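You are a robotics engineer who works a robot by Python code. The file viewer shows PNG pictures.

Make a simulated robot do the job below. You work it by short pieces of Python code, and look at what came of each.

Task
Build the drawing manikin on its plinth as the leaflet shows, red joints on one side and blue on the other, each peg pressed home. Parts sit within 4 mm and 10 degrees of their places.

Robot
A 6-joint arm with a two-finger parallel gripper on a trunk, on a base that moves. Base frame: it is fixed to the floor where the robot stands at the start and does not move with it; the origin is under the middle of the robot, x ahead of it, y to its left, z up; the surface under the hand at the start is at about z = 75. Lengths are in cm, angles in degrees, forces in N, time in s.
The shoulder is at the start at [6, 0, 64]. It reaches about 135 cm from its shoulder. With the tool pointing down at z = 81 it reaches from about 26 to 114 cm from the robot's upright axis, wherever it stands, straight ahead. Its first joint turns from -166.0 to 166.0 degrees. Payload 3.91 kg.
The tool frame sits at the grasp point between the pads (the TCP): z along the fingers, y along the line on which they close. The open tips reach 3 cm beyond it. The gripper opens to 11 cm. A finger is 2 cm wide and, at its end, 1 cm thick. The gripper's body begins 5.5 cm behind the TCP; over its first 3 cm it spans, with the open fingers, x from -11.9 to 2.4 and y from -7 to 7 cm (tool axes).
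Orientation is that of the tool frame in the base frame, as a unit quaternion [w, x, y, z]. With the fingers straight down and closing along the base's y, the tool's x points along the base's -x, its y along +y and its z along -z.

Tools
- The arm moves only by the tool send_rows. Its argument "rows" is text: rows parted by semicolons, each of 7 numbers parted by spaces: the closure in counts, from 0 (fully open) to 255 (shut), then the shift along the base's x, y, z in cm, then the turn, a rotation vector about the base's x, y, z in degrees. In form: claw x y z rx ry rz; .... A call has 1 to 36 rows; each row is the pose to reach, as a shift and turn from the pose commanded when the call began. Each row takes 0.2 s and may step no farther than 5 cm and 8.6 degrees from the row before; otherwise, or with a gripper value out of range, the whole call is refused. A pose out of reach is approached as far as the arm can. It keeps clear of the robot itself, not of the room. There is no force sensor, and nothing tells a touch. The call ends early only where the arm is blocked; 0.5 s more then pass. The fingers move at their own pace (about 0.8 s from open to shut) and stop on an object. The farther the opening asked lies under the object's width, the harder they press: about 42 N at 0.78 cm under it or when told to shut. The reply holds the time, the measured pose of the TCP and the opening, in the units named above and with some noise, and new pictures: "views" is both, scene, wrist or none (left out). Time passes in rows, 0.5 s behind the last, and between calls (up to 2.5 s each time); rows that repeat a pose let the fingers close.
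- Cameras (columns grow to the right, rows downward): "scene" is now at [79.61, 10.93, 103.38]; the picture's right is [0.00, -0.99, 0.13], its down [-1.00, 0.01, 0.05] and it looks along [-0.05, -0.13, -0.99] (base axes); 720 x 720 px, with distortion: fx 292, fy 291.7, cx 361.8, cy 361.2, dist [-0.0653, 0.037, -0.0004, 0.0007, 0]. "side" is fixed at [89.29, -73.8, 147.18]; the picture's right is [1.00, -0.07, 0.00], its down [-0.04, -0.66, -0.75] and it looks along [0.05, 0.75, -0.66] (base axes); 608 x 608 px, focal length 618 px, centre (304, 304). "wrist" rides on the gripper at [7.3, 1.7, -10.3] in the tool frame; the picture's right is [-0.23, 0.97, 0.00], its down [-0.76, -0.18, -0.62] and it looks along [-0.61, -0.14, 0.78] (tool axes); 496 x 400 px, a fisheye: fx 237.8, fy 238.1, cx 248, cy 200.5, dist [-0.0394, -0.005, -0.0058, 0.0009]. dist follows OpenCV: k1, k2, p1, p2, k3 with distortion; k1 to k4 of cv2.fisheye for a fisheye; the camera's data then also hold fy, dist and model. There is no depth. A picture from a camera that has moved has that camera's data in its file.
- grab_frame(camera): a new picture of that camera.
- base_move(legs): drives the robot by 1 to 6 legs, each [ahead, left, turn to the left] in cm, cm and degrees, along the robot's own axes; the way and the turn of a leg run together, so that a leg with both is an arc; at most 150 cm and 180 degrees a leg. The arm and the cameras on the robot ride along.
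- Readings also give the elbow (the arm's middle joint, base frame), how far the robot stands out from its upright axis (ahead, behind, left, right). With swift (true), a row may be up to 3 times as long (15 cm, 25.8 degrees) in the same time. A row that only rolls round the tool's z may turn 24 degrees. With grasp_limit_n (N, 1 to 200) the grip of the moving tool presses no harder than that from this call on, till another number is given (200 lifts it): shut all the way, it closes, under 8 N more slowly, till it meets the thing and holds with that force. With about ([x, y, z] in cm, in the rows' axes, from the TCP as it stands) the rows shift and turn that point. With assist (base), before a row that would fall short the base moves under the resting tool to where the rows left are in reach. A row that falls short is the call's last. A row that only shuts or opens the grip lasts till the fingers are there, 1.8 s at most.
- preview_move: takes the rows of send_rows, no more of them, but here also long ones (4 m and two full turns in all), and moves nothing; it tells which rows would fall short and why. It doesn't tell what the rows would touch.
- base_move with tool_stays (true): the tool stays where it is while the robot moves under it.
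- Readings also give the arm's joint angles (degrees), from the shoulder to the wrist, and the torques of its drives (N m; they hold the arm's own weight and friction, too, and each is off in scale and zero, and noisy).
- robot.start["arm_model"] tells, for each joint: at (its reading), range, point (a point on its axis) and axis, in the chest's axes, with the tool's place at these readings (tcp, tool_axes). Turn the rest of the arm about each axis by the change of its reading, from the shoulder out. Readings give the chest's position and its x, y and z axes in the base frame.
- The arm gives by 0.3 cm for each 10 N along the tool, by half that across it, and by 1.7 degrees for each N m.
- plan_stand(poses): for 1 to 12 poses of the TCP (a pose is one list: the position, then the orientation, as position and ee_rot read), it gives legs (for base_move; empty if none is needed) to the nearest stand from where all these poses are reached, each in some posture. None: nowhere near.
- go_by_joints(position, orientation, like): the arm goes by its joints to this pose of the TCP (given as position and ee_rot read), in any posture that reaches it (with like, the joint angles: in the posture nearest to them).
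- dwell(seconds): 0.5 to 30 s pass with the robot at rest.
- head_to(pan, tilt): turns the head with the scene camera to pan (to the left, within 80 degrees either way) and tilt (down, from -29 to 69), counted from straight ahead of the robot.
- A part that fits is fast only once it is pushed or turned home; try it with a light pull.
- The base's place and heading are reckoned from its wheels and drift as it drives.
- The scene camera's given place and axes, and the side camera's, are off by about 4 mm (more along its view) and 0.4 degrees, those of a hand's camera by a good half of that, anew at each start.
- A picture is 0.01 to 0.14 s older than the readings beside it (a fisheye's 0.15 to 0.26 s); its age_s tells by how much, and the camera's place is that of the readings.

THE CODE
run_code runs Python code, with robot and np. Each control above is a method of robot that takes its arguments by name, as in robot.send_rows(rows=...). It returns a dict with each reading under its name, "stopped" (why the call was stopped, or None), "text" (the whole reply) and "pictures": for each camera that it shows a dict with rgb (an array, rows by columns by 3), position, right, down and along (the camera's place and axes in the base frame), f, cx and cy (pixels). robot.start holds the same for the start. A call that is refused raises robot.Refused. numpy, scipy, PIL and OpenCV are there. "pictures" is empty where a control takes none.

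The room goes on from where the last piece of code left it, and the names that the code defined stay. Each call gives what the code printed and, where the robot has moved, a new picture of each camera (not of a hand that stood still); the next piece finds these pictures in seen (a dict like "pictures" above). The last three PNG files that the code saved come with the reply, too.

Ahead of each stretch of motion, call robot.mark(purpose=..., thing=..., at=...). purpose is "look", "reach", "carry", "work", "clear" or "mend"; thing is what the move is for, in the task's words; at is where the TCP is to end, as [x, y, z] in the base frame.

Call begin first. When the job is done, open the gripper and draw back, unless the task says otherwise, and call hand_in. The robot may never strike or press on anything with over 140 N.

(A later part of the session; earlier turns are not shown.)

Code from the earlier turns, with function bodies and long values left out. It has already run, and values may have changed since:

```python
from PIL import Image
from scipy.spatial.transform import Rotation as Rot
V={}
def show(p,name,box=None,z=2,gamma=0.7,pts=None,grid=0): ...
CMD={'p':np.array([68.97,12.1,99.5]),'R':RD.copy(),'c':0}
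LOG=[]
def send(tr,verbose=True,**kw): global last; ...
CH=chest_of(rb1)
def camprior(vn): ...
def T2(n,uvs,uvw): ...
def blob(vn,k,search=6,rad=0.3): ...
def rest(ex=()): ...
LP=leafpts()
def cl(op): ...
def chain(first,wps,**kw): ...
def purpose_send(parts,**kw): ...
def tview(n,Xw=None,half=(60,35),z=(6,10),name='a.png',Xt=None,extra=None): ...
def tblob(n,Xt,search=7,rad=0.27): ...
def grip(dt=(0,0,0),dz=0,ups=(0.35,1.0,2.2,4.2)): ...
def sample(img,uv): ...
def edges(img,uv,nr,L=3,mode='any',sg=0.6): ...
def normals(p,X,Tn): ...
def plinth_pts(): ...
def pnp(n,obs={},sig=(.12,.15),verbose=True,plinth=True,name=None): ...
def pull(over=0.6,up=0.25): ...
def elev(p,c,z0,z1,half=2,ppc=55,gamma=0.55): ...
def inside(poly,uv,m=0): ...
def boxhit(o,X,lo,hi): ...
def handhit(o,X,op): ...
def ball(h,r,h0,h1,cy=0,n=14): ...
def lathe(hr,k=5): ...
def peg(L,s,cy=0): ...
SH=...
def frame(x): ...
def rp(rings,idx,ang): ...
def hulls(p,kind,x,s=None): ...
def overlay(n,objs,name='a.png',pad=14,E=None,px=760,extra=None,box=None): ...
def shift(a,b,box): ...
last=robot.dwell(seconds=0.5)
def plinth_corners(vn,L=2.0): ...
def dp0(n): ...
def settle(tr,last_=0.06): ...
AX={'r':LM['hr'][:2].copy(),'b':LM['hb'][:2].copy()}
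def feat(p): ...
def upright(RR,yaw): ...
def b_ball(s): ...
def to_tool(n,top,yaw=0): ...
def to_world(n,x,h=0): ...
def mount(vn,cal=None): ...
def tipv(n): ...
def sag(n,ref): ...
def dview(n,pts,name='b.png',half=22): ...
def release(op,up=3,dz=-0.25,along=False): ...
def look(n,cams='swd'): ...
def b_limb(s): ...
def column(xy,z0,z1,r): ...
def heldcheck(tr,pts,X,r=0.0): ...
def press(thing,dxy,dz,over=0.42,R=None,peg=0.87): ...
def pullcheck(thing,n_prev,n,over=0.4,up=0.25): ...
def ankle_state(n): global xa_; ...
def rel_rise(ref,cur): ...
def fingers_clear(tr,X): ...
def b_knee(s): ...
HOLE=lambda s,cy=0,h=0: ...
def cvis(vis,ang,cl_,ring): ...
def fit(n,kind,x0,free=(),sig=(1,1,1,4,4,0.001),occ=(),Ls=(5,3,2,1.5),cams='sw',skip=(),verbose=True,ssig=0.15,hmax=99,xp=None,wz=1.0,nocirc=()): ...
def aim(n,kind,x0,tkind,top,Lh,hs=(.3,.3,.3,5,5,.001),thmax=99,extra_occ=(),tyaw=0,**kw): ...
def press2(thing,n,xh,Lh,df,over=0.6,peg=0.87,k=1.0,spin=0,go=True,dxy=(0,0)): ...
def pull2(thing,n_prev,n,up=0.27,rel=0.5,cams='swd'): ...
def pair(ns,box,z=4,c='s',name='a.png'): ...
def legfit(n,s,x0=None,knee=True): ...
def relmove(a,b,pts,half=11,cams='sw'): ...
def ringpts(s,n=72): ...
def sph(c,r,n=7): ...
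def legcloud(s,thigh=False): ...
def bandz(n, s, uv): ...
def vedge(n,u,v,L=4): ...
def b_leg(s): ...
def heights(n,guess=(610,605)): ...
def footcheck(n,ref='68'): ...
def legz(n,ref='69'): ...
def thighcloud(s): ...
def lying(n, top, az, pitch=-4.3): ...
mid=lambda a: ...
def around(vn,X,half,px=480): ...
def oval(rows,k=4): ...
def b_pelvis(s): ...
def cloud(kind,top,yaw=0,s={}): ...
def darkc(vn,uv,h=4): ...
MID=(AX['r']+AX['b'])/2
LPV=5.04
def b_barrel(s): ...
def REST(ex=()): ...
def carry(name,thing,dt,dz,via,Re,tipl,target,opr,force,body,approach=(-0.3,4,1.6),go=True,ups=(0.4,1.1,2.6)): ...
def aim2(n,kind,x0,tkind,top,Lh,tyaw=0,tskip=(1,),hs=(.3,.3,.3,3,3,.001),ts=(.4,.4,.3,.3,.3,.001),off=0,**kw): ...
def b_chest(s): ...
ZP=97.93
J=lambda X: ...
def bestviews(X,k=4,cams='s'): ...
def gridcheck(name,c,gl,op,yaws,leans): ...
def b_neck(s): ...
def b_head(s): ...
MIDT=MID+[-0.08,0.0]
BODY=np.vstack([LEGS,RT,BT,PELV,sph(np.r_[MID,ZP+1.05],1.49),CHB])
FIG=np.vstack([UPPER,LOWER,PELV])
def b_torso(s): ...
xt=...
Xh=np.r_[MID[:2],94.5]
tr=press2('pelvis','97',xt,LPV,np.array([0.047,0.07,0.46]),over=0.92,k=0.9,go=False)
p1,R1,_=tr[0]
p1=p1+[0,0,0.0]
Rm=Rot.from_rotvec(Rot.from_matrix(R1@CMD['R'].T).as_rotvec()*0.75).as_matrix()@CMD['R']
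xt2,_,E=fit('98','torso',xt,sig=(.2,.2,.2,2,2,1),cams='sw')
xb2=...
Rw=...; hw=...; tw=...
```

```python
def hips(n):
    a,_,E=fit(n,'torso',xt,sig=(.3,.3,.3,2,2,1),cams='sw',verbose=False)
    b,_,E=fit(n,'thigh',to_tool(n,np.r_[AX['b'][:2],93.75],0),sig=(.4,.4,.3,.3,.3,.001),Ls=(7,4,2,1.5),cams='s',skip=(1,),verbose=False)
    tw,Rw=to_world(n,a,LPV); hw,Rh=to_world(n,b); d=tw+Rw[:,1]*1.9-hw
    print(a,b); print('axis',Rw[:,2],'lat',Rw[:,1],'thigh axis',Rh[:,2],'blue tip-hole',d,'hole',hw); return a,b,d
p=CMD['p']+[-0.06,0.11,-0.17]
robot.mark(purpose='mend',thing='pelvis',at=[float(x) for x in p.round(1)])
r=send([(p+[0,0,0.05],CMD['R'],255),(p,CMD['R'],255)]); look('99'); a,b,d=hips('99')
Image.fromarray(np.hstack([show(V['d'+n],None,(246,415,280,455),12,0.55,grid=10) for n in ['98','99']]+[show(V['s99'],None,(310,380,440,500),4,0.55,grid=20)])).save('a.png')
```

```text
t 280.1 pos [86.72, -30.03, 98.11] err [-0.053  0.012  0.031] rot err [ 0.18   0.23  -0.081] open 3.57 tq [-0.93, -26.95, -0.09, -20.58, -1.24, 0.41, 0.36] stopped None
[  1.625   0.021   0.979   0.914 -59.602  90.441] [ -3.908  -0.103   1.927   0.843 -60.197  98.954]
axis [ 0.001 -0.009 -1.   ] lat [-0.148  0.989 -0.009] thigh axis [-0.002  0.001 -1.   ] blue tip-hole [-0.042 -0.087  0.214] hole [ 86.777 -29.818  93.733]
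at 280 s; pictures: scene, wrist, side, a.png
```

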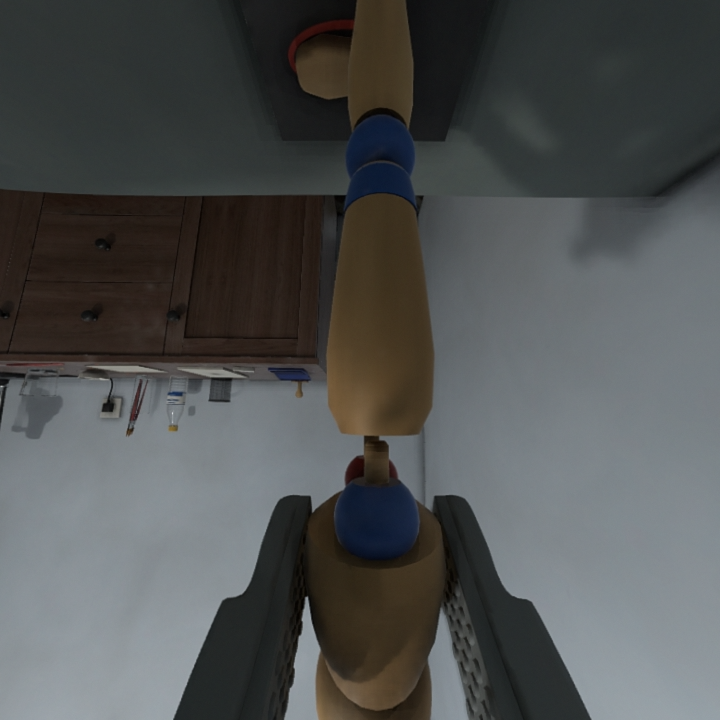

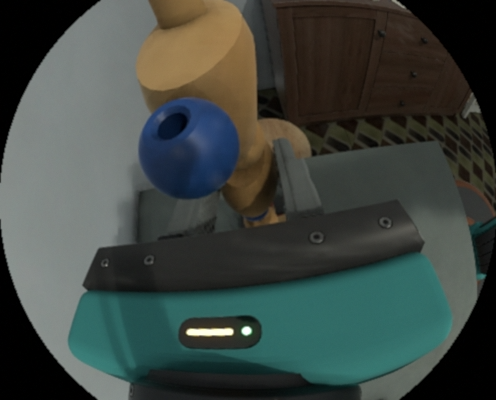

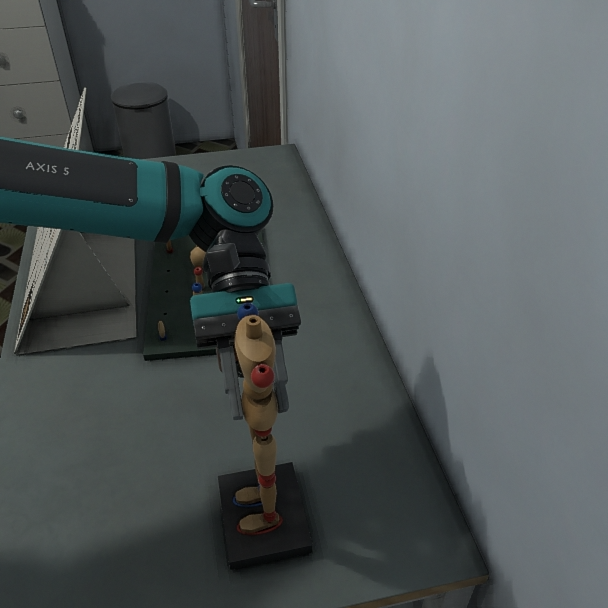

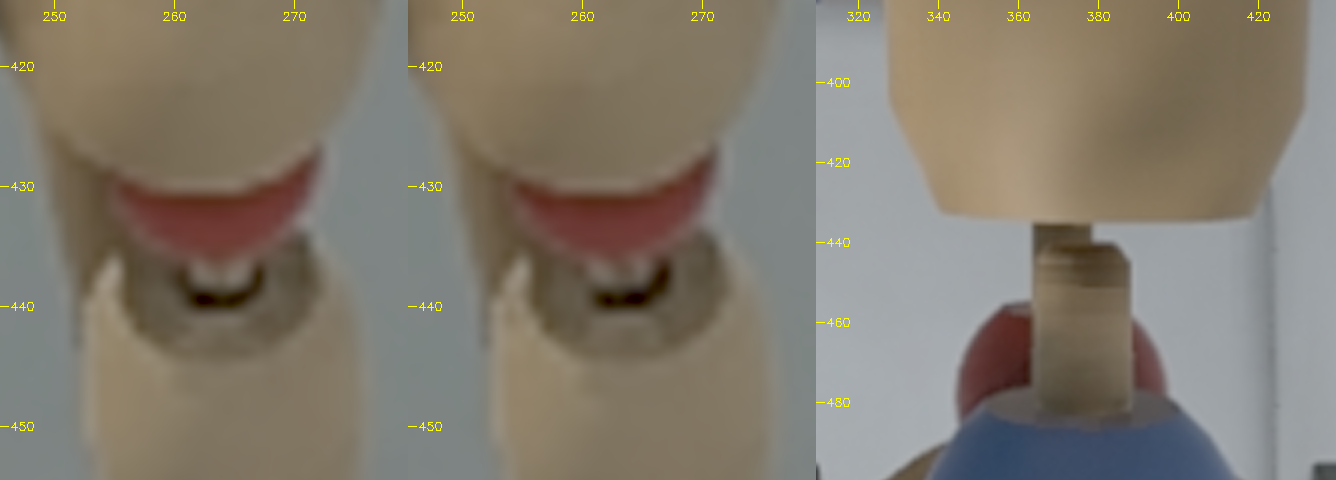

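```python
tq0=np.array(last['joint torques'])
p0=CMD['p']+[0.03,0.05,0]; p0[2]=last['position'][2]; free=0.22; dz=free+0.87; over=0.85
tr=[(p0-[0,0,z],CMD['R'],255) for z in(free*0.8,free+0.2,free+0.5,free+0.8,dz+over*0.55,dz+over)]
robot.mark(purpose='mend',thing='pelvis',at=[float(x) for x in (p0-[0,0,dz]).round(1)])
r=send(tr); look('100'); print('dtq',np.array(r['joint torques'])-tq0); a,b,d=hips('100')
BX=dict(rsh=(249,368,276,394),waist=(242,392,276,412),hip=(252,432,276,446),knee=(254,470,280,492))
def sides(n,ref='92',ks=None):
    o=[]
    for k,b_ in BX.items():
        if ks and k not in ks: continue
        try: o.append((k,*shift(V['d'+ref],V['d'+n],b_)))
        except Exception as e: o.append((k,'fail'))
    print('side',n,'vs',ref,*o)
sides('100'); sides('99',ks=['knee'])
Image.fromarray(np.hstack([show(V['d'+n],None,(246,415,280,455),12,0.55,grid=10) for n in ['92','100']]+[show(V['s100'],None,(310,420,440,540),4,0.55,grid=20)])).save('a.png')
```

```text
t 281.6 pos [86.86, -29.86, 96.76] err [0.057 0.132 0.59 ] rot err [-0.525 -0.046 -0.139] open 3.6 tq [-2.03, -12.61, -0.14, -8.83, 2.66, -1.31, 0.43] stopped None
dtq [-1.1  14.34 -0.05 11.75  3.9  -1.72  0.07]
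[  1.701   0.025   0.969   1.113 -59.808  90.281] [ -2.834  -0.016   1.404   0.83  -61.428  98.824]
axis [ 0.008 -0.017 -1.   ] lat [-0.152  0.988 -0.018] thigh axis [-0.    0.01 -1.  ] blue tip-hole [ 0.025 -0.017 -0.901] hole [ 86.754 -29.849  93.767]
side 100 vs 92 ('rsh', array([-0.55,  0.66], dtype=float32), 0.848) ('waist', array([-0.05, -0.06], dtype=float32), 0.783) ('hip', array([-0.96,  0.57], dtype=float32), 0.774) ('knee', array([0.11, 0.09], dtype=float32), 0.793)
side 99 vs 92 ('knee', array([0.13, 0.25], dtype=float32), 0.768)
at 282 s; pictures: scene, wrist, side, a.png
```

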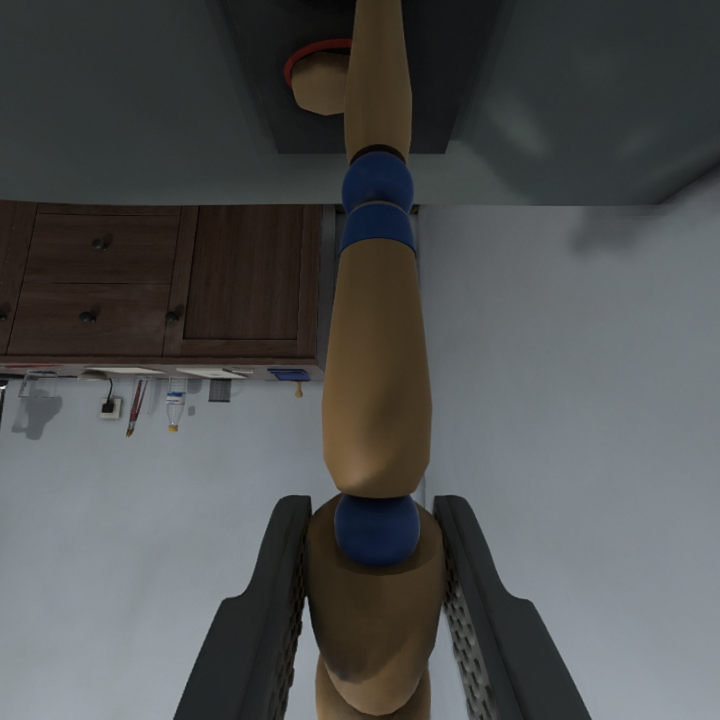

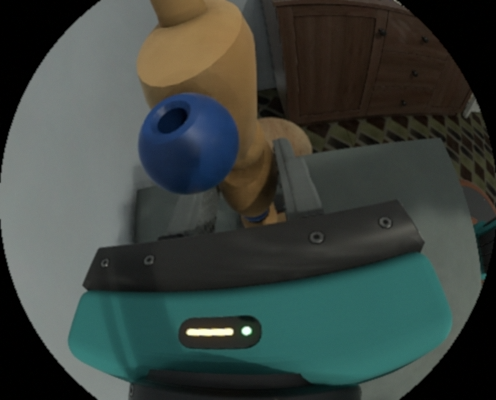

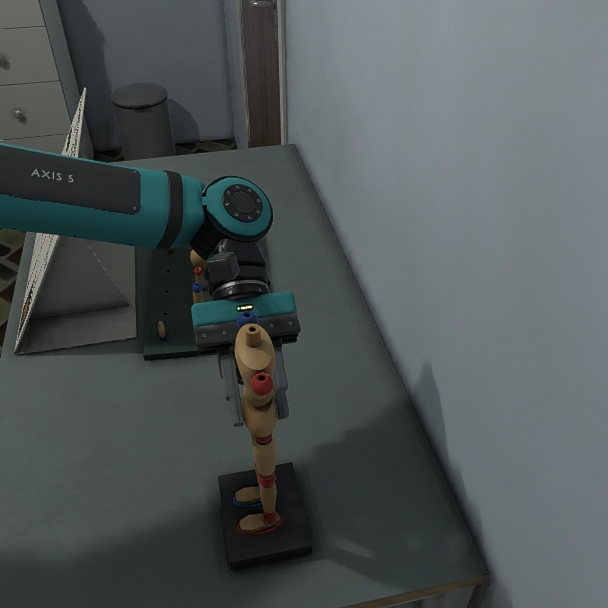

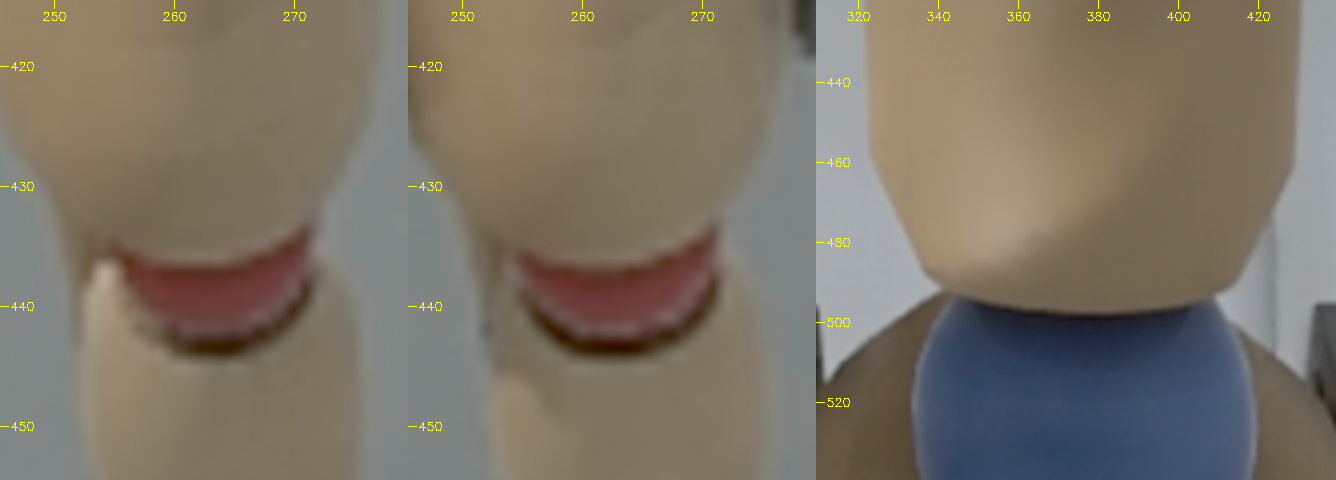

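```python
R=CMD['R']; e=np.array(last['position'])-CMD['p']; p0=CMD['p'].copy()
robot.mark(purpose='work',thing='pelvis',at=[float(x) for x in (p0+[0,0,0.7]).round(1)])
r=send([(p0+[0,0,z],R,255) for z in(0.55,0.85,0.9)]); look('101'); print('dtq vs free',np.array(r['joint torques'])-tq0); a,b,d=hips('101'); sides('101'); sides('101','100')
Image.fromarray(np.hstack([show(V['d'+n],None,(246,415,280,455),12,0.55,grid=10) for n in ['92','101']]+[show(V['s101'],None,(310,420,440,540),4,0.55,grid=20)])).save('a.png')
```

```text
t 282.6 pos [86.86, -30.05, 97.14] err [ 0.057 -0.058  0.07 ] rot err [ 0.115  0.155 -0.043] open 3.61 tq [-0.88, -26.55, -0.12, -21.09, -1.24, 0.55, 0.36] stopped None
dtq vs free [ 0.05  0.4  -0.03 -0.51  0.    0.14  0.  ]
[  1.797   0.022   0.941   1.243 -59.517  90.479] [ -2.974  -0.005   1.472   0.582 -60.574  98.972]
axis [ 0.005 -0.009 -1.   ] lat [-0.15   0.989 -0.01 ] thigh axis [-0.007  0.007 -1.   ] blue tip-hole [ 0.06  -0.061 -0.658] hole [ 86.78  -29.888  93.788]
side 101 vs 92 ('rsh', array([1.18, 0.14], dtype=float32), 0.811) ('waist', array([ 1.24, -0.73], dtype=float32), 0.793) ('hip', array([ 0.09, -0.26], dtype=float32), 0.799) ('knee', array([ 0.26, -0.26], dtype=float32), 0.734)
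side 101 vs 100 ('rsh', array([ 1.73, -0.54], dtype=float32), 0.912) ('waist', array([ 1.13, -0.68], dtype=float32), 0.956) ('hip', array([ 0.88, -0.72], dtype=float32), 0.955) ('knee', array([ 0.17, -0.39], dtype=float32), 0.917)
at 283 s; pictures: scene, wrist, side, a.png
```

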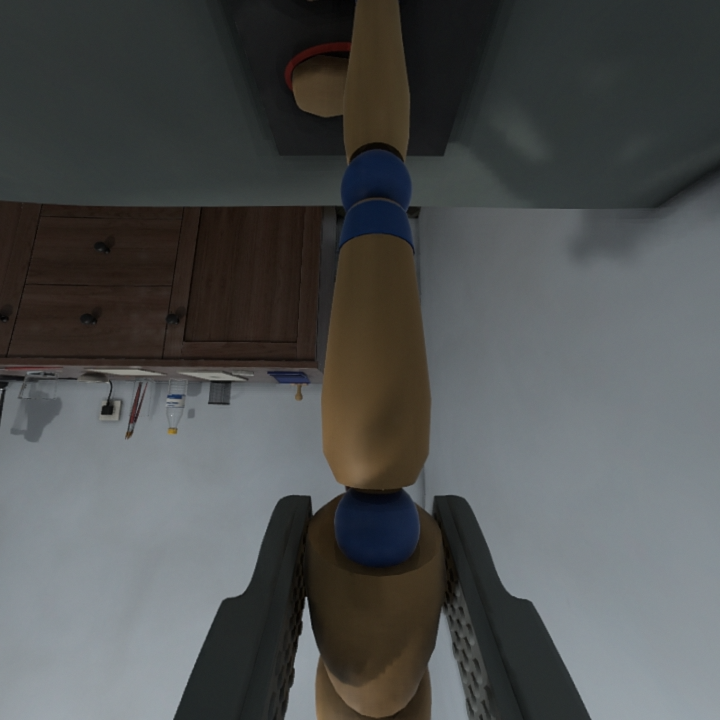

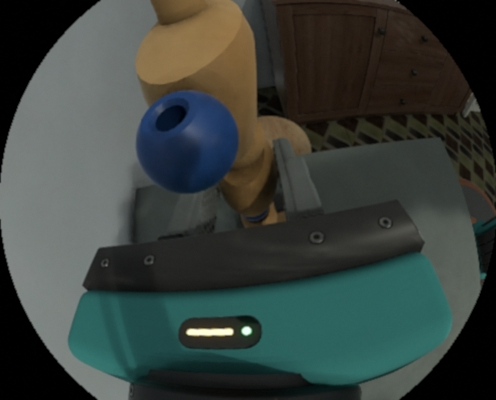

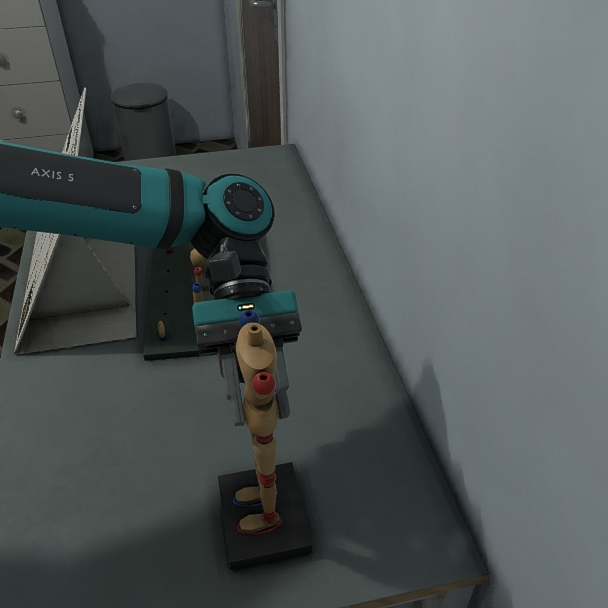

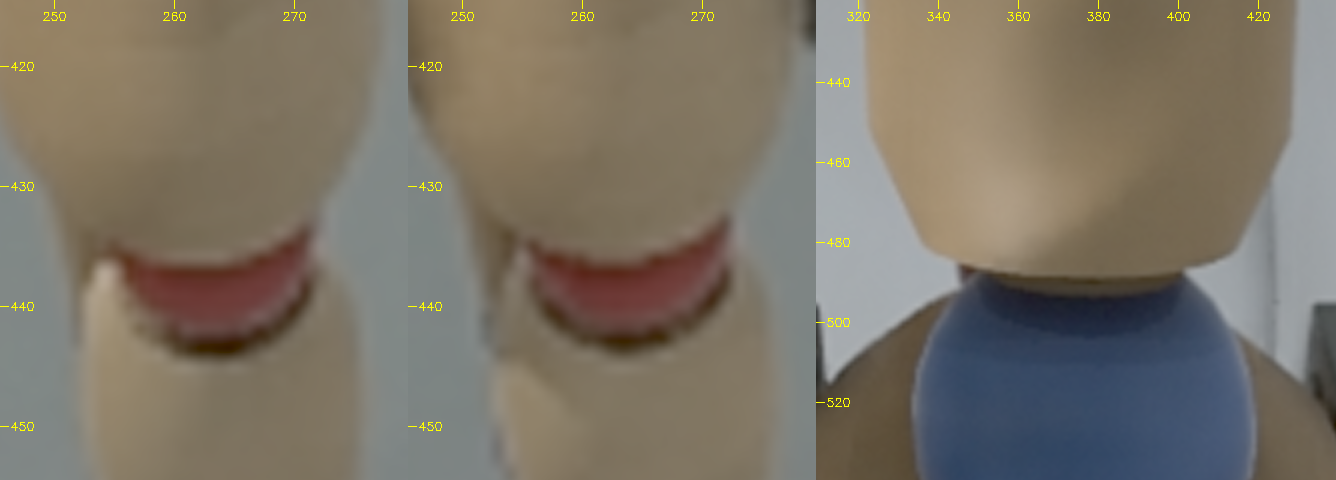

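```python
ns=['92','99','100','101']
Image.fromarray(np.hstack([show(V['d'+n],None,(230,415,292,540),7,0.55,grid=10) for n in ns])).save('a.png')
Image.fromarray(np.hstack([show(V['s'+n],None,(300,0,450,580),2.2,0.55,grid=20) for n in ['96','99','100','101']])).save('b.png')
Image.fromarray(np.hstack([show(V['s'+n],None,(325,465,430,525),6,0.45,grid=20) for n in ['96','100','101']])).save('c.png')
```

```text
at 283 s; pictures: a.png, b.png, c.png
```

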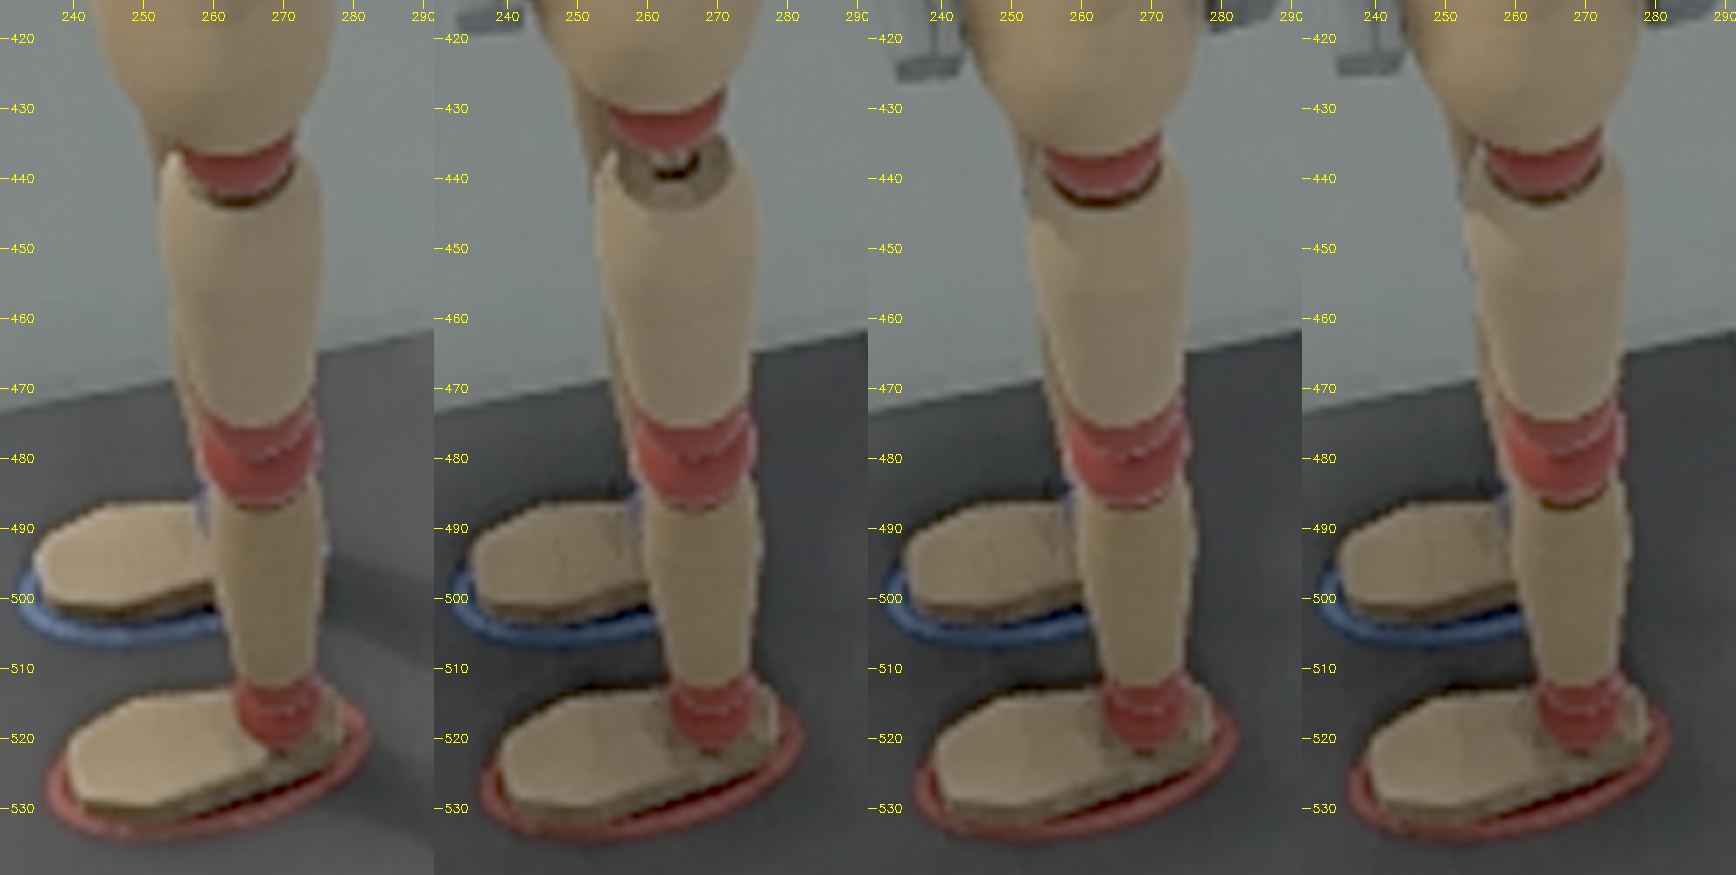

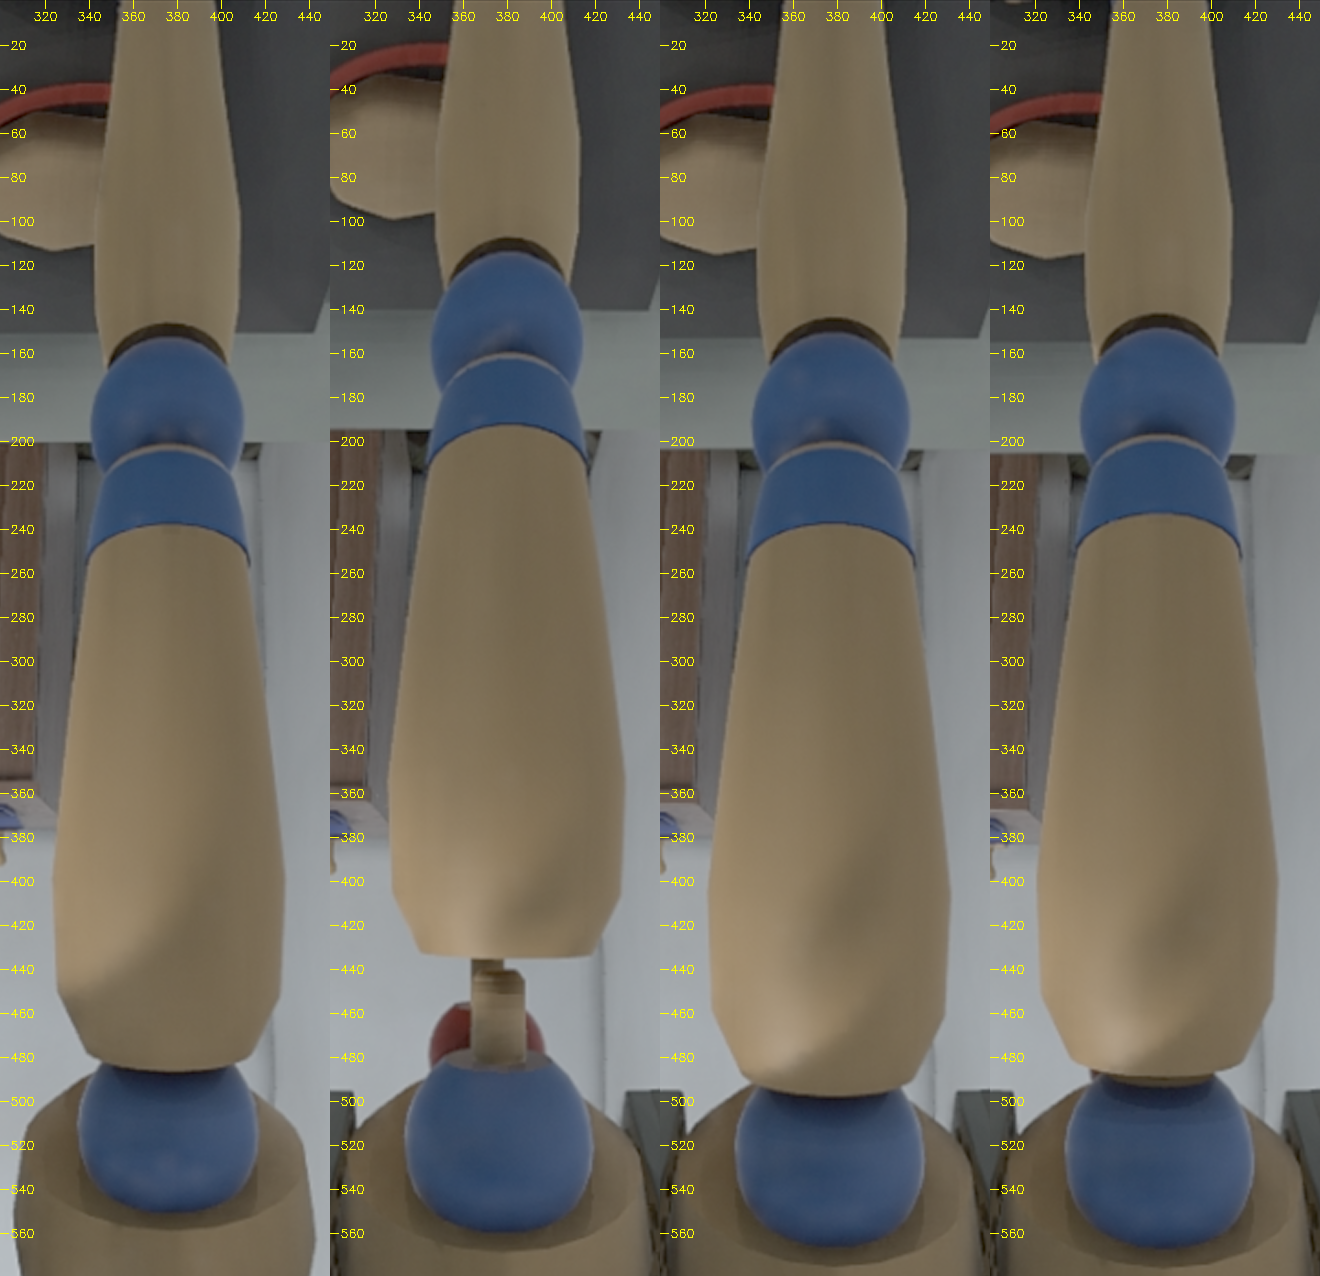

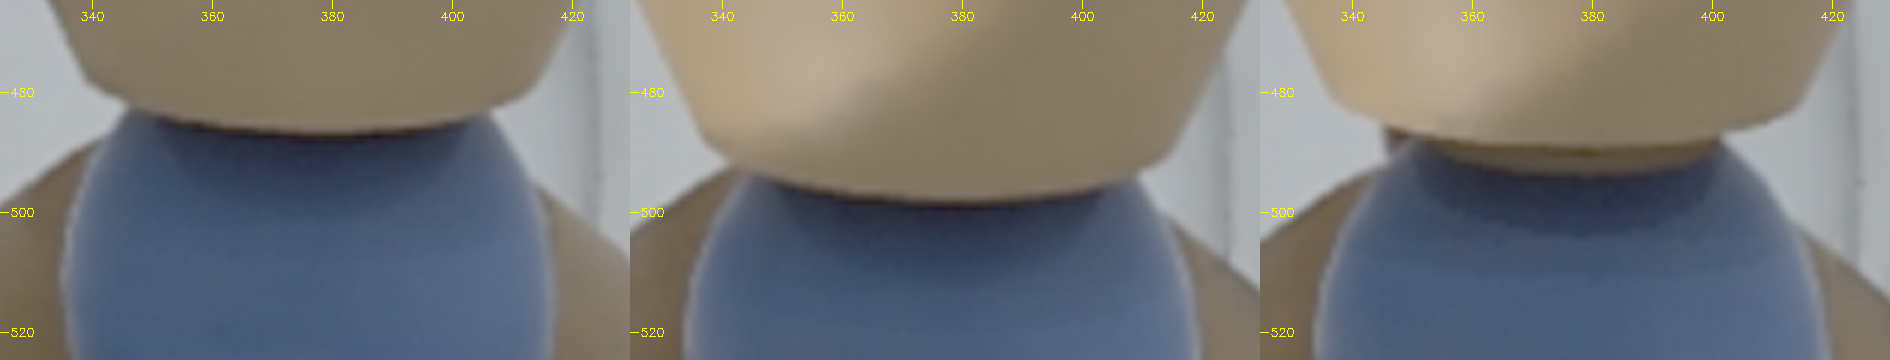

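```python
for c,l in LOG[-14:]:
    print(l['clock'],c['p'].round(2),c['c'],l['position'],l['opening'],l['joint torques'])
bx=dict(kneeball=(257,471,278,484),shin=(257,490,279,510),thigh=(250,447,279,469),hip=(252,430,276,446),ankle=(260,508,279,524))
for a_,b_ in[('99','100'),('100','101'),('99','101'),('92','99'),('92','97'),('92','96')]:
    print(a_,b_,[(k,*shift(V['d'+a_],V['d'+b_],v)) for k,v in bx.items()])
ns=['91','92','95','96','97','99','100','101']
Image.fromarray(np.vstack([np.hstack([show(V['d'+n],None,(254,468,280,494),9,0.55,grid=10) for n in ns]),np.hstack([show(V['d'+n],None,(251,426,277,452),9,0.55,grid=10) for n in ns])])).save('a.png')
```

```text
251.8 [ 86.89 -31.1  106.4 ] 255 [86.97, -31.04, 106.39] 3.61 [-0.85, -28.01, -0.14, -22.91, -0.28, -0.02, 0.3]
253.1 [ 86.89 -31.1  110.05] 147 [86.71, -31.05, 110.12] 4.61 [-1.51, -25.08, -0.02, -20.8, -0.28, 0.01, 0.39]
258.6 [70.32 18.61 79.98] 190 [70.35, 18.61, 80.09] 2.82 [-1.38, -33.34, -0.05, -19.13, 0.02, -0.01, 0.4]
260.5 [70.32 18.67 79.57] 255 [70.35, 18.57, 79.7] 1.39 [-0.89, -33.14, -0.29, -18.99, -0.01, 0.09, 0.36]
266.6 [ 87.37 -31.47 111.28] 255 [87.47, -31.66, 111.37] 1.39 [-1.46, -30.72, 0.03, -19.92, 0.04, 0.03, 0.37]
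268.4 [ 87.35 -31.3  108.79] 255 [87.33, -31.13, 109.32] 1.38 [-1.9, -19.93, -0.04, -12.83, 0.36, -0.34, 0.31]
269.4 [ 87.34 -31.21 109.51] 255 [87.38, -31.42, 109.46] 1.39 [-0.65, -30.13, -0.14, -21.05, -0.01, 0.21, 0.29]
270.1 [ 87.37 -31.43 109.64] 255 [87.37, -31.45, 109.71] 1.39 [-0.42, -29.9, -0.12, -21.13, -0.13, 0.23, 0.33]
275.7 [ 86.78 -29.78  97.02] 135 [86.72, -29.66, 97.1] 5.17 [-1.07, -25.87, -0.11, -20.21, -1.03, 0.41, 0.32]
278.7 [ 86.82 -29.97  98.3 ] 255 [86.85, -29.8, 98.38] 3.57 [-0.42, -26.31, -0.09, -20.34, -1.36, 0.46, 0.39]
279.6 [ 86.83 -30.15  98.25] 255 [86.83, -30.02, 98.25] 3.57 [-0.48, -26.63, 0.12, -20.73, -1.23, 0.4, 0.31]
280.1 [ 86.77 -30.04  98.08] 255 [86.72, -30.03, 98.11] 3.57 [-0.93, -26.95, -0.09, -20.58, -1.24, 0.41, 0.36]
281.6 [ 86.8  -29.99  96.17] 255 [86.86, -29.86, 96.76] 3.6 [-2.03, -12.61, -0.14, -8.83, 2.66, -1.31, 0.43]
282.6 [ 86.8  -29.99  97.07] 255 [86.86, -30.05, 97.14] 3.61 [-0.88, -26.55, -0.12, -21.09, -1.24, 0.55, 0.36]
99 100 [('kneeball', array([-0.15, -0.17], dtype=float32), 0.951), ('shin', array([-0.01, -0.01], dtype=float32), 0.996), ('thigh', array([-0.16,  0.23], dtype=float32), 0.905), ('hip', array([0.6 , 4.64], dtype=float32), 0.678), ('ankle', array([ 0.01, -0.04], dtype=float32), 0.991)]
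100 101 [('kneeball', array([ 0.32, -0.69], dtype=float32), 0.937), ('shin', array([0.1 , 0.05], dtype=float32), 0.99), ('thigh', array([0.34, 0.01], dtype=float32), 0.942), ('hip', array([ 0.9 , -0.72], dtype=float32), 0.958), ('ankle', array([-0.01,  0.03], dtype=float32), 0.988)]
99 101 [('kneeball', array([ 0.15, -0.96], dtype=float32), 0.968), ('shin', array([0.07, 0.02], dtype=float32), 0.991), ('thigh', array([ 0.36, -0.09], dtype=float32), 0.872), ('hip', array([1.64, 3.64], dtype=float32), 0.584), ('ankle', array([-0.  , -0.01], dtype=float32), 0.992)]
92 99 [('kneeball', array([0.01, 0.19], dtype=float32), 0.897), ('shin', array([ 0.25, -0.16], dtype=float32), 0.822), ('thigh', array([-0.14, -0.15], dtype=float32), 0.896), ('hip', array([-0.15,  0.18], dtype=float32), 0.683), ('ankle', array([-0.8 ,  0.88], dtype=float32), 0.597)]
92 97 [('kneeball', array([0.01, 0.21], dtype=float32), 0.898), ('shin', array([ 0.25, -0.17], dtype=float32), 0.83), ('thigh', array([ 0.03, -0.21], dtype=float32), 0.89), ('hip', array([ 0.16, -0.39], dtype=float32), 0.671), ('ankle', array([-0.82,  0.88], dtype=float32), 0.603)]
92 96 [('kneeball', array([-0.  ,  0.15], dtype=float32), 0.902), ('shin', array([ 0.22, -0.06], dtype=float32), 0.84), ('thigh', array([-0.29,  0.39], dtype=float32), 0.669), ('hip', array([-0.52, -0.38], dtype=float32), 0.751), ('ankle', array([-0.98,  0.87], dtype=float32), 0.561)]
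at 283 s; pictures: a.png
```

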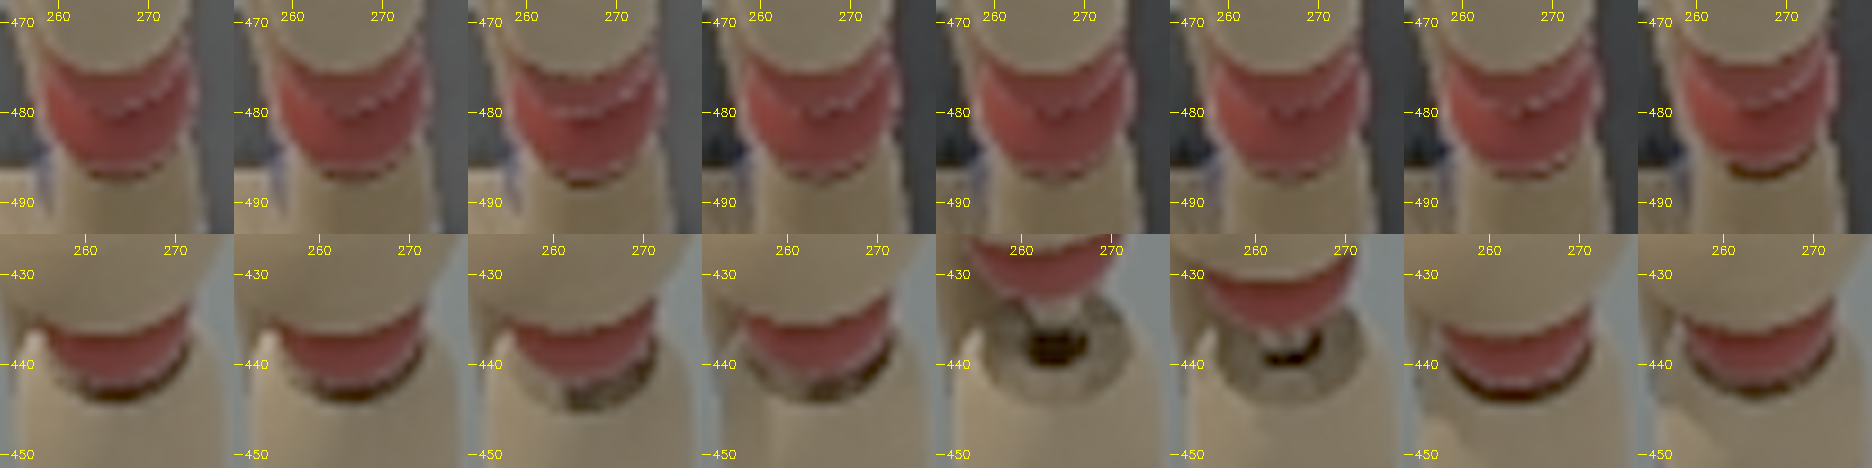

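```python
for i,(c,l) in enumerate(LOG[:-14]):
    z=c['R'][:,2]
    print(i,l['clock'],c['p'].round(2),c['c'],'z',l['position'][2],'op',l['opening'],'j2 %.1f j4 %.1f'%(l['joint torques'][1],l['joint torques'][3]),'tilt %.0f'%np.degrees(np.arccos(-z[2])))
```

```text
76 79.76] 255 z 79.91 op 1.53 j2 -28.8 j4 -18.7 tilt 8
4 17.0 [70.66 12.76 86.76] 255 z 86.8 op 1.53 j2 -28.5 j4 -20.3 tilt 8
5 21.2 [ 87.88 -33.19  82.67] 255 z 82.73 op 1.53 j2 -32.6 j4 -19.4 tilt 8
6 22.1 [ 87.81 -33.33  81.52] 255 z 81.61 op 1.53 j2 -32.4 j4 -19.6 tilt 8
7 23.3 [ 87.81 -33.36  80.02] 255 z 80.59 op 1.53 j2 -26.8 j4 -14.1 tilt 8
8 23.6 [ 87.81 -33.36  79.67] 255 z 80.59 op 1.53 j2 -21.3 j4 -10.6 tilt 8
9 24.3 [ 87.81 -33.36  80.67] 255 z 80.59 op 1.53 j2 -35.0 j4 -20.6 tilt 8
10 25.6 [ 87.81 -33.36  83.52] 193 z 83.63 op 2.63 j2 -31.2 j4 -19.6 tilt 8
11 31.0 [69.62 30.69 79.74] 188 z 79.89 op 2.87 j2 -40.0 j4 -19.7 tilt 3
12 32.6 [69.62 30.62 79.74] 255 z 79.75 op 1.57 j2 -39.3 j4 -19.1 tilt 3
13 38.1 [ 86.95 -29.6   82.09] 255 z 82.25 op 1.57 j2 -28.6 j4 -20.2 tilt 3
14 40.1 [ 87.03 -29.44  79.69] 255 z 80.05 op 1.53 j2 -23.8 j4 -10.8 tilt 3
15 40.7 [ 87.15 -29.44  80.37] 255 z 80.05 op 1.53 j2 -33.2 j4 -20.9 tilt 3
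16 42.0 [ 87.15 -29.44  82.97] 197 z 83.0 op 2.53 j2 -30.2 j4 -19.7 tilt 3
17 45.7 [76.68  1.03 82.48] 179 z 82.72 op 3.34 j2 -25.1 j4 -19.6 tilt 0
18 47.8 [76.72  1.08 82.48] 255 z 82.53 op 1.74 j2 -24.5 j4 -19.4 tilt 0
19 52.2 [ 87.25 -33.34  87.  ] 255 z 86.97 op 0.03 j2 -28.0 j4 -20.1 tilt 0
20 57.0 [ 77.15 -11.29  79.64] 172 z 79.79 op 3.61 j2 -20.8 j4 -18.5 tilt 40
21 59.9 [ 77.5  -12.11  78.  ] 255 z 78.04 op 1.73 j2 -21.5 j4 -18.0 tilt 40
22 61.1 [ 77.5  -12.11  81.  ] 255 z 80.99 op 1.73 j2 -20.1 j4 -18.9 tilt 40
23 64.6 [ 88.2  -31.62  86.67] 255 z 86.76 op 1.73 j2 -36.1 j4 -19.6 tilt 45
24 66.0 [ 88.32 -31.67  85.25] 255 z 85.27 op 1.73 j2 -36.3 j4 -18.7 tilt 45
25 66.9 [ 88.29 -31.73  84.49] 255 z 84.89 op 1.73 j2 -30.2 j4 -16.4 tilt 45
26 67.6 [ 88.33 -31.67  85.15] 255 z 84.9 op 1.73 j2 -40.1 j4 -23.4 tilt 45
27 69.7 [ 89.37 -29.65  87.16] 188 z 87.19 op 2.92 j2 -37.7 j4 -19.0 tilt 45
28 74.2 [82.64 31.3  82.28] 179 z 82.29 op 3.35 j2 -47.6 j4 -20.4 tilt 0
29 76.5 [82.86 31.4  82.28] 255 z 82.2 op 1.81 j2 -48.0 j4 -21.0 tilt 0
30 77.7 [82.86 31.4  83.98] 255 z 84.08 op 1.81 j2 -47.8 j4 -21.0 tilt 0
31 82.7 [ 86.78 -29.53  86.82] 255 z 86.87 op 1.78 j2 -27.1 j4 -20.6 tilt 0
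32 84.3 [ 86.76 -29.49  84.68] 255 z 85.12 op 1.77 j2 -23.0 j4 -16.3 tilt 0
33 85.2 [ 86.76 -29.49  85.33] 255 z 85.31 op 1.78 j2 -27.0 j4 -20.1 tilt 0
34 86.2 [ 86.76 -29.49  86.36] 255 z 86.4 op 1.77 j2 -27.1 j4 -20.4 tilt 0
35 87.9 [ 86.78 -29.47  84.36] 255 z 85.09 op 1.77 j2 -18.1 j4 -12.5 tilt 0
36 88.7 [ 86.78 -29.47  85.26] 255 z 85.23 op 1.77 j2 -28.0 j4 -20.0 tilt 0
37 89.8 [ 86.78 -29.47  87.01] 255 z 87.04 op 1.77 j2 -27.0 j4 -20.6 tilt 0
38 91.8 [ 86.78 -29.53  83.96] 255 z 84.95 op 1.77 j2 -11.8 j4 -7.3 tilt 0
39 92.6 [ 86.78 -29.53  85.26] 255 z 85.31 op 1.78 j2 -28.5 j4 -20.2 tilt 0
40 94.8 [ 86.78 -29.53  84.16] 255 z 84.93 op 1.78 j2 -19.2 j4 -13.0 tilt 0
41 95.5 [ 86.78 -29.53  84.86] 255 z 84.97 op 1.78 j2 -28.0 j4 -20.5 tilt 0
42 96.0 [ 86.78 -29.53  84.96] 255 z 85.03 op 1.78 j2 -27.4 j4 -20.4 tilt 0
43 96.7 [ 86.78 -29.53  84.66] 255 z 84.99 op 1.78 j2 -24.7 j4 -17.7 tilt 0
44 97.5 [ 86.78 -29.53  84.88] 255 z 84.95 op 1.78 j2 -28.2 j4 -19.9 tilt 0
45 98.0 [ 86.78 -29.53  84.94] 255 z 85.03 op 1.78 j2 -27.3 j4 -20.1 tilt 0
46 99.4 [ 86.78 -29.53  88.81] 255 z 88.79 op 1.78 j2 -27.0 j4 -20.8 tilt 0
47 101.6 [ 86.8  -29.55  84.06] 255 z 84.79 op 1.78 j2 -18.1 j4 -11.9 tilt 0
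48 102.5 [ 86.8  -29.55  84.91] 255 z 85.0 op 1.78 j2 -27.4 j4 -19.8 tilt 0
49 106.9 [ 84.7  -29.94  81.03] 197 z 81.25 op 2.57 j2 -15.6 j4 -19.3 tilt 38
50 108.8 [ 85.33 -29.92  80.18] 255 z 80.29 op 1.53 j2 -17.1 j4 -19.7 tilt 38
51 109.9 [ 85.33 -29.92  81.48] 255 z 81.56 op 1.53 j2 -17.3 j4 -20.3 tilt 38
52 111.6 [ 85.49 -29.85  79.37] 255 z 80.12 op 1.53 j2 -4.9 j4 -8.0 tilt 38
53 112.5 [ 85.3  -29.88  80.32] 255 z 80.12 op 1.51 j2 -20.3 j4 -20.5 tilt 38
54 113.1 [ 85.3  -29.88  80.43] 255 z 80.12 op 1.51 j2 -21.1 j4 -22.9 tilt 38
55 114.5 [ 83.48 -30.16  82.53] 200 z 82.56 op 2.38 j2 -14.6 j4 -20.2 tilt 38
56 120.5 [69.13 36.64 79.55] 183 z 79.63 op 3.12 j2 -45.2 j4 -20.0 tilt 4
57 122.3 [69.21 36.68 79.55] 255 z 79.65 op 1.85 j2 -43.2 j4 -19.0 tilt 4
58 128.6 [ 87.5  -33.38  90.52] 255 z 90.64 op 1.85 j2 -29.5 j4 -20.3 tilt 4
59 130.3 [ 87.54 -33.36  88.26] 255 z 88.71 op 1.87 j2 -22.3 j4 -15.0 tilt 4
60 131.1 [ 87.54 -33.36  88.98] 255 z 88.7 op 1.85 j2 -34.4 j4 -24.2 tilt 4
61 132.5 [ 87.54 -33.36  91.21] 186 z 91.27 op 2.94 j2 -28.6 j4 -20.8 tilt 4
62 136.8 [70.94  6.29 79.94] 177 z 80.0 op 3.36 j2 -24.3 j4 -19.6 tilt 12
63 138.6 [70.94  6.29 79.55] 255 z 79.56 op 1.85 j2 -24.6 j4 -19.2 tilt 12
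64 143.3 [ 87.19 -29.99  90.44] 255 z 90.35 op 1.85 j2 -30.1 j4 -20.3 tilt 12
65 144.9 [ 87.36 -30.05  88.1 ] 255 z 88.64 op 1.85 j2 -24.3 j4 -14.8 tilt 12
66 145.7 [ 87.28 -30.07  88.91] 255 z 88.91 op 1.85 j2 -30.7 j4 -20.6 tilt 12
67 148.3 [ 87.28 -30.07  90.06] 255 z 90.07 op 1.85 j2 -31.0 j4 -20.4 tilt 12
68 149.9 [ 87.32 -29.93  88.24] 255 z 88.74 op 1.85 j2 -24.5 j4 -14.9 tilt 12
69 151.5 [ 87.32 -29.93  87.04] 255 z 87.48 op 1.8 j2 -23.8 j4 -13.3 tilt 12
70 152.4 [ 87.32 -29.98  86.04] 255 z 87.45 op 1.8 j2 -8.0 j4 -2.2 tilt 12
71 153.3 [ 87.32 -30.03  87.63] 255 z 87.7 op 1.79 j2 -31.1 j4 -19.7 tilt 12
72 157.2 [ 88.36 -29.42  80.53] 198 z 80.52 op 2.47 j2 -40.7 j4 -18.8 tilt 30
73 159.8 [ 88.35 -29.49  81.79] 255 z 81.77 op 1.44 j2 -39.4 j4 -19.5 tilt 30
74 161.6 [ 88.29 -29.38  79.4 ] 255 z 80.21 op 1.5 j2 -26.3 j4 -10.1 tilt 30
75 162.9 [ 88.39 -29.38  80.2 ] 202 z 80.23 op 2.26 j2 -39.5 j4 -19.2 tilt 30
76 164.6 [ 90.99 -28.8   88.34] 202 z 88.23 op 2.26 j2 -37.0 j4 -19.7 tilt 20
77 168.2 [84.54  1.27 82.78] 165 z 83.07 op 3.86 j2 -35.7 j4 -19.9 tilt 12
78 169.9 [84.54  1.25 82.83] 255 z 83.08 op 2.36 j2 -33.7 j4 -19.1 tilt 12
79 174.4 [ 87.63 -33.46  95.15] 255 z 95.2 op 2.36 j2 -31.0 j4 -20.6 tilt 12
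80 176.0 [ 87.56 -33.45  93.23] 255 z 93.72 op 2.34 j2 -23.7 j4 -15.1 tilt 12
81 176.6 [ 87.52 -33.45  93.91] 255 z 93.73 op 2.35 j2 -34.2 j4 -21.9 tilt 12
82 177.9 [ 87.52 -33.45  97.12] 179 z 97.13 op 3.26 j2 -31.1 j4 -21.3 tilt 12
83 183.4 [82.64 37.02 82.79] 165 z 82.88 op 3.86 j2 -51.4 j4 -20.3 tilt 12
84 185.2 [82.71 37.08 82.79] 255 z 82.89 op 2.36 j2 -49.1 j4 -19.7 tilt 12
85 191.5 [ 87.02 -29.97  95.33] 255 z 95.36 op 0.0 j2 -29.0 j4 -20.5 tilt 12
86 195.0 [ 77.61 -12.86  79.71] 163 z 79.7 op 3.99 j2 -10.7 j4 -19.7 tilt 38
87 197.7 [ 77.63 -12.95  78.22] 255 z 78.25 op 2.37 j2 -11.0 j4 -18.4 tilt 38
88 201.8 [ 87.43 -27.94  95.78] 255 z 95.8 op 2.36 j2 -33.0 j4 -20.0 tilt 46
89 203.3 [ 87.47 -27.91  93.39] 255 z 93.81 op 2.36 j2 -25.7 j4 -14.3 tilt 47
90 204.0 [ 87.43 -27.86  94.  ] 255 z 93.82 op 2.36 j2 -36.4 j4 -21.7 tilt 47
91 205.3 [ 88.23 -25.81  95.86] 179 z 96.02 op 3.27 j2 -34.2 j4 -20.1 tilt 47
92 208.8 [84.37  9.33 80.61] 89 z 80.59 op 7.16 j2 -40.1 j4 -19.4 tilt 15
93 210.5 [84.39  9.41 80.5 ] 255 z 80.56 op 5.78 j2 -39.9 j4 -19.6 tilt 15
94 214.7 [ 87.52 -31.43  99.66] 255 z 99.69 op 5.78 j2 -31.1 j4 -20.6 tilt 15
95 216.6 [ 87.48 -31.44  96.85] 255 z 97.67 op 5.79 j2 -17.5 j4 -9.9 tilt 15
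96 217.9 [ 87.5  -31.44  97.86] 255 z 97.76 op 5.78 j2 -34.8 j4 -23.0 tilt 15
97 219.1 [ 87.5  -31.44 101.36] 96 z 101.61 op 6.87 j2 -30.9 j4 -20.9 tilt 15
98 224.6 [75.67 30.97 79.99] 158 z 80.14 op 4.27 j2 -45.7 j4 -19.9 tilt 10
99 226.5 [75.69 31.01 79.65] 255 z 79.55 op 2.86 j2 -46.1 j4 -20.8 tilt 10
100 233.1 [ 87.36 -31.43 103.11] 255 z 103.21 op 2.86 j2 -29.9 j4 -20.6 tilt 10
101 234.7 [ 87.35 -31.46 100.6 ] 255 z 101.12 op 2.86 j2 -20.4 j4 -14.2 tilt 10
102 235.5 [ 87.32 -31.47 101.31] 255 z 101.17 op 2.86 j2 -32.3 j4 -23.1 tilt 10
103 236.8 [ 87.32 -31.47 103.77] 165 z 103.91 op 3.86 j2 -29.4 j4 -20.8 tilt 10
104 241.9 [83.23 22.15 82.52] 135 z 82.47 op 5.17 j2 -45.1 j4 -20.3 tilt 12
105 243.7 [83.32 22.16 82.52] 255 z 82.48 op 3.61 j2 -43.9 j4 -18.9 tilt 12
106 249.4 [ 86.97 -31.16 108.02] 255 z 108.15 op 3.61 j2 -25.9 j4 -20.7 tilt 12
107 251.2 [ 86.96 -31.09 105.49] 255 z 106.21 op 3.61 j2 -14.7 j4 -10.8 tilt 12
at 283 s; pictures: none, as the robot has not moved
```

```python
print(last['joint angles'],CH)
print([ (j['range']) for j in robot.start['arm_model']['joints']] if 'joints' in robot.start['arm_model'] else robot.start['arm_model'])
print(SH['knee'][1],SH['shin'][1],SH['thigh'][1])
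print(BODY.shape,FIG.shape,BODY.min(0),BODY.max(0),FIG.min(0),FIG.max(0),LP.min(0),LP.max(0))
```

```text
[-13.8, 3.3, 0.0, 107.7, -60.0, 84.5, -69.6] (array([ 25.23, -27.24,  64.02]), array([[ 1.   , -0.002,  0.   ],
       [ 0.002,  1.   , -0.   ],
       [-0.   ,  0.   ,  1.   ]]))
{'at': [-10.89, 4.22, 0.0, 93.15, -0.03, 82.48, 10.88], 'range': [[-164.0, 164.0], [-84.0, 118.0], [0.0, 0.0], [2.0, 147.0], [-164.0, 164.0], [-115.0, 115.0], [-172.0, 172.0]], 'point': [[-0.16, -0.02, -14.93], [-0.22, -0.03, 0.07], [1.01, 0.21, 17.81], [8.4, 1.64, 58.88], [26.03, 5.03, 61.28], [62.28, 12.0, 56.63], [62.32, 12.0, 49.63]], 'axis': [[0.0034, 0.0005, -1.0], [-0.1889, 0.982, -0.0002], [0.0, 0.0, 0.0], [-0.1889, 0.982, -0.0002], [0.9743, 0.1874, -0.125], [-0.1889, 0.982, -0.0006], [0.0059, 0.0005, -1.0]], 'slides': [False, False, False, False, False, False, False], 'tcp': [62.4, 12.01, 36.13], 'tool_axes': [[-1.0, -0.0002, -0.0059], [-0.0002, 1.0, 0.0005], [0.0059, 0.0005, -1.0]]}
{'rb': np.float64(0.966903432050619), 'hc': np.float64(0.8058957437860649), 'L': np.float64(1.6117914875721298), 'pl': 0.87} {'r0': 0.772, 'h1': np.float64(1.8823016302628233), 'r1': 0.965, 'L': 6.3, 'r2': 0.595, 'hb': 5.4, 'pl': 0.97, 'pr': np.float64(0.2683606640503323), 'pt': np.float64(0.1811572772100674), 'pc': np.float64(0.23182990584632263), 'ra': 0.915, 'rc': 0.925, 'rd': 0.82} {'r0': np.float64(0.9103476962579704), 'ra': np.float64(1.22827812328192), 'r1': np.float64(1.2758028413889373), 'rc': np.float64(1.2), 'rd': np.float64(1.10641702509232), 'r2': np.float64(0.8288812093533663), 'L': np.float64(6.488870661485306), 'hb': np.float64(5.538855028234068), 'pl': 1.05}
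(3792, 3) (3840, 3) [ 85.101 -36.789  77.856] [ 89.007 -26.26  106.   ] [ 85.101 -36.789  77.856] [ 88.957 -26.26  107.9  ] [41.647 -0.522 75.7  ] [ 64.1    43.166 101.46 ]
at 283 s; pictures: none, as the robot has not moved
```

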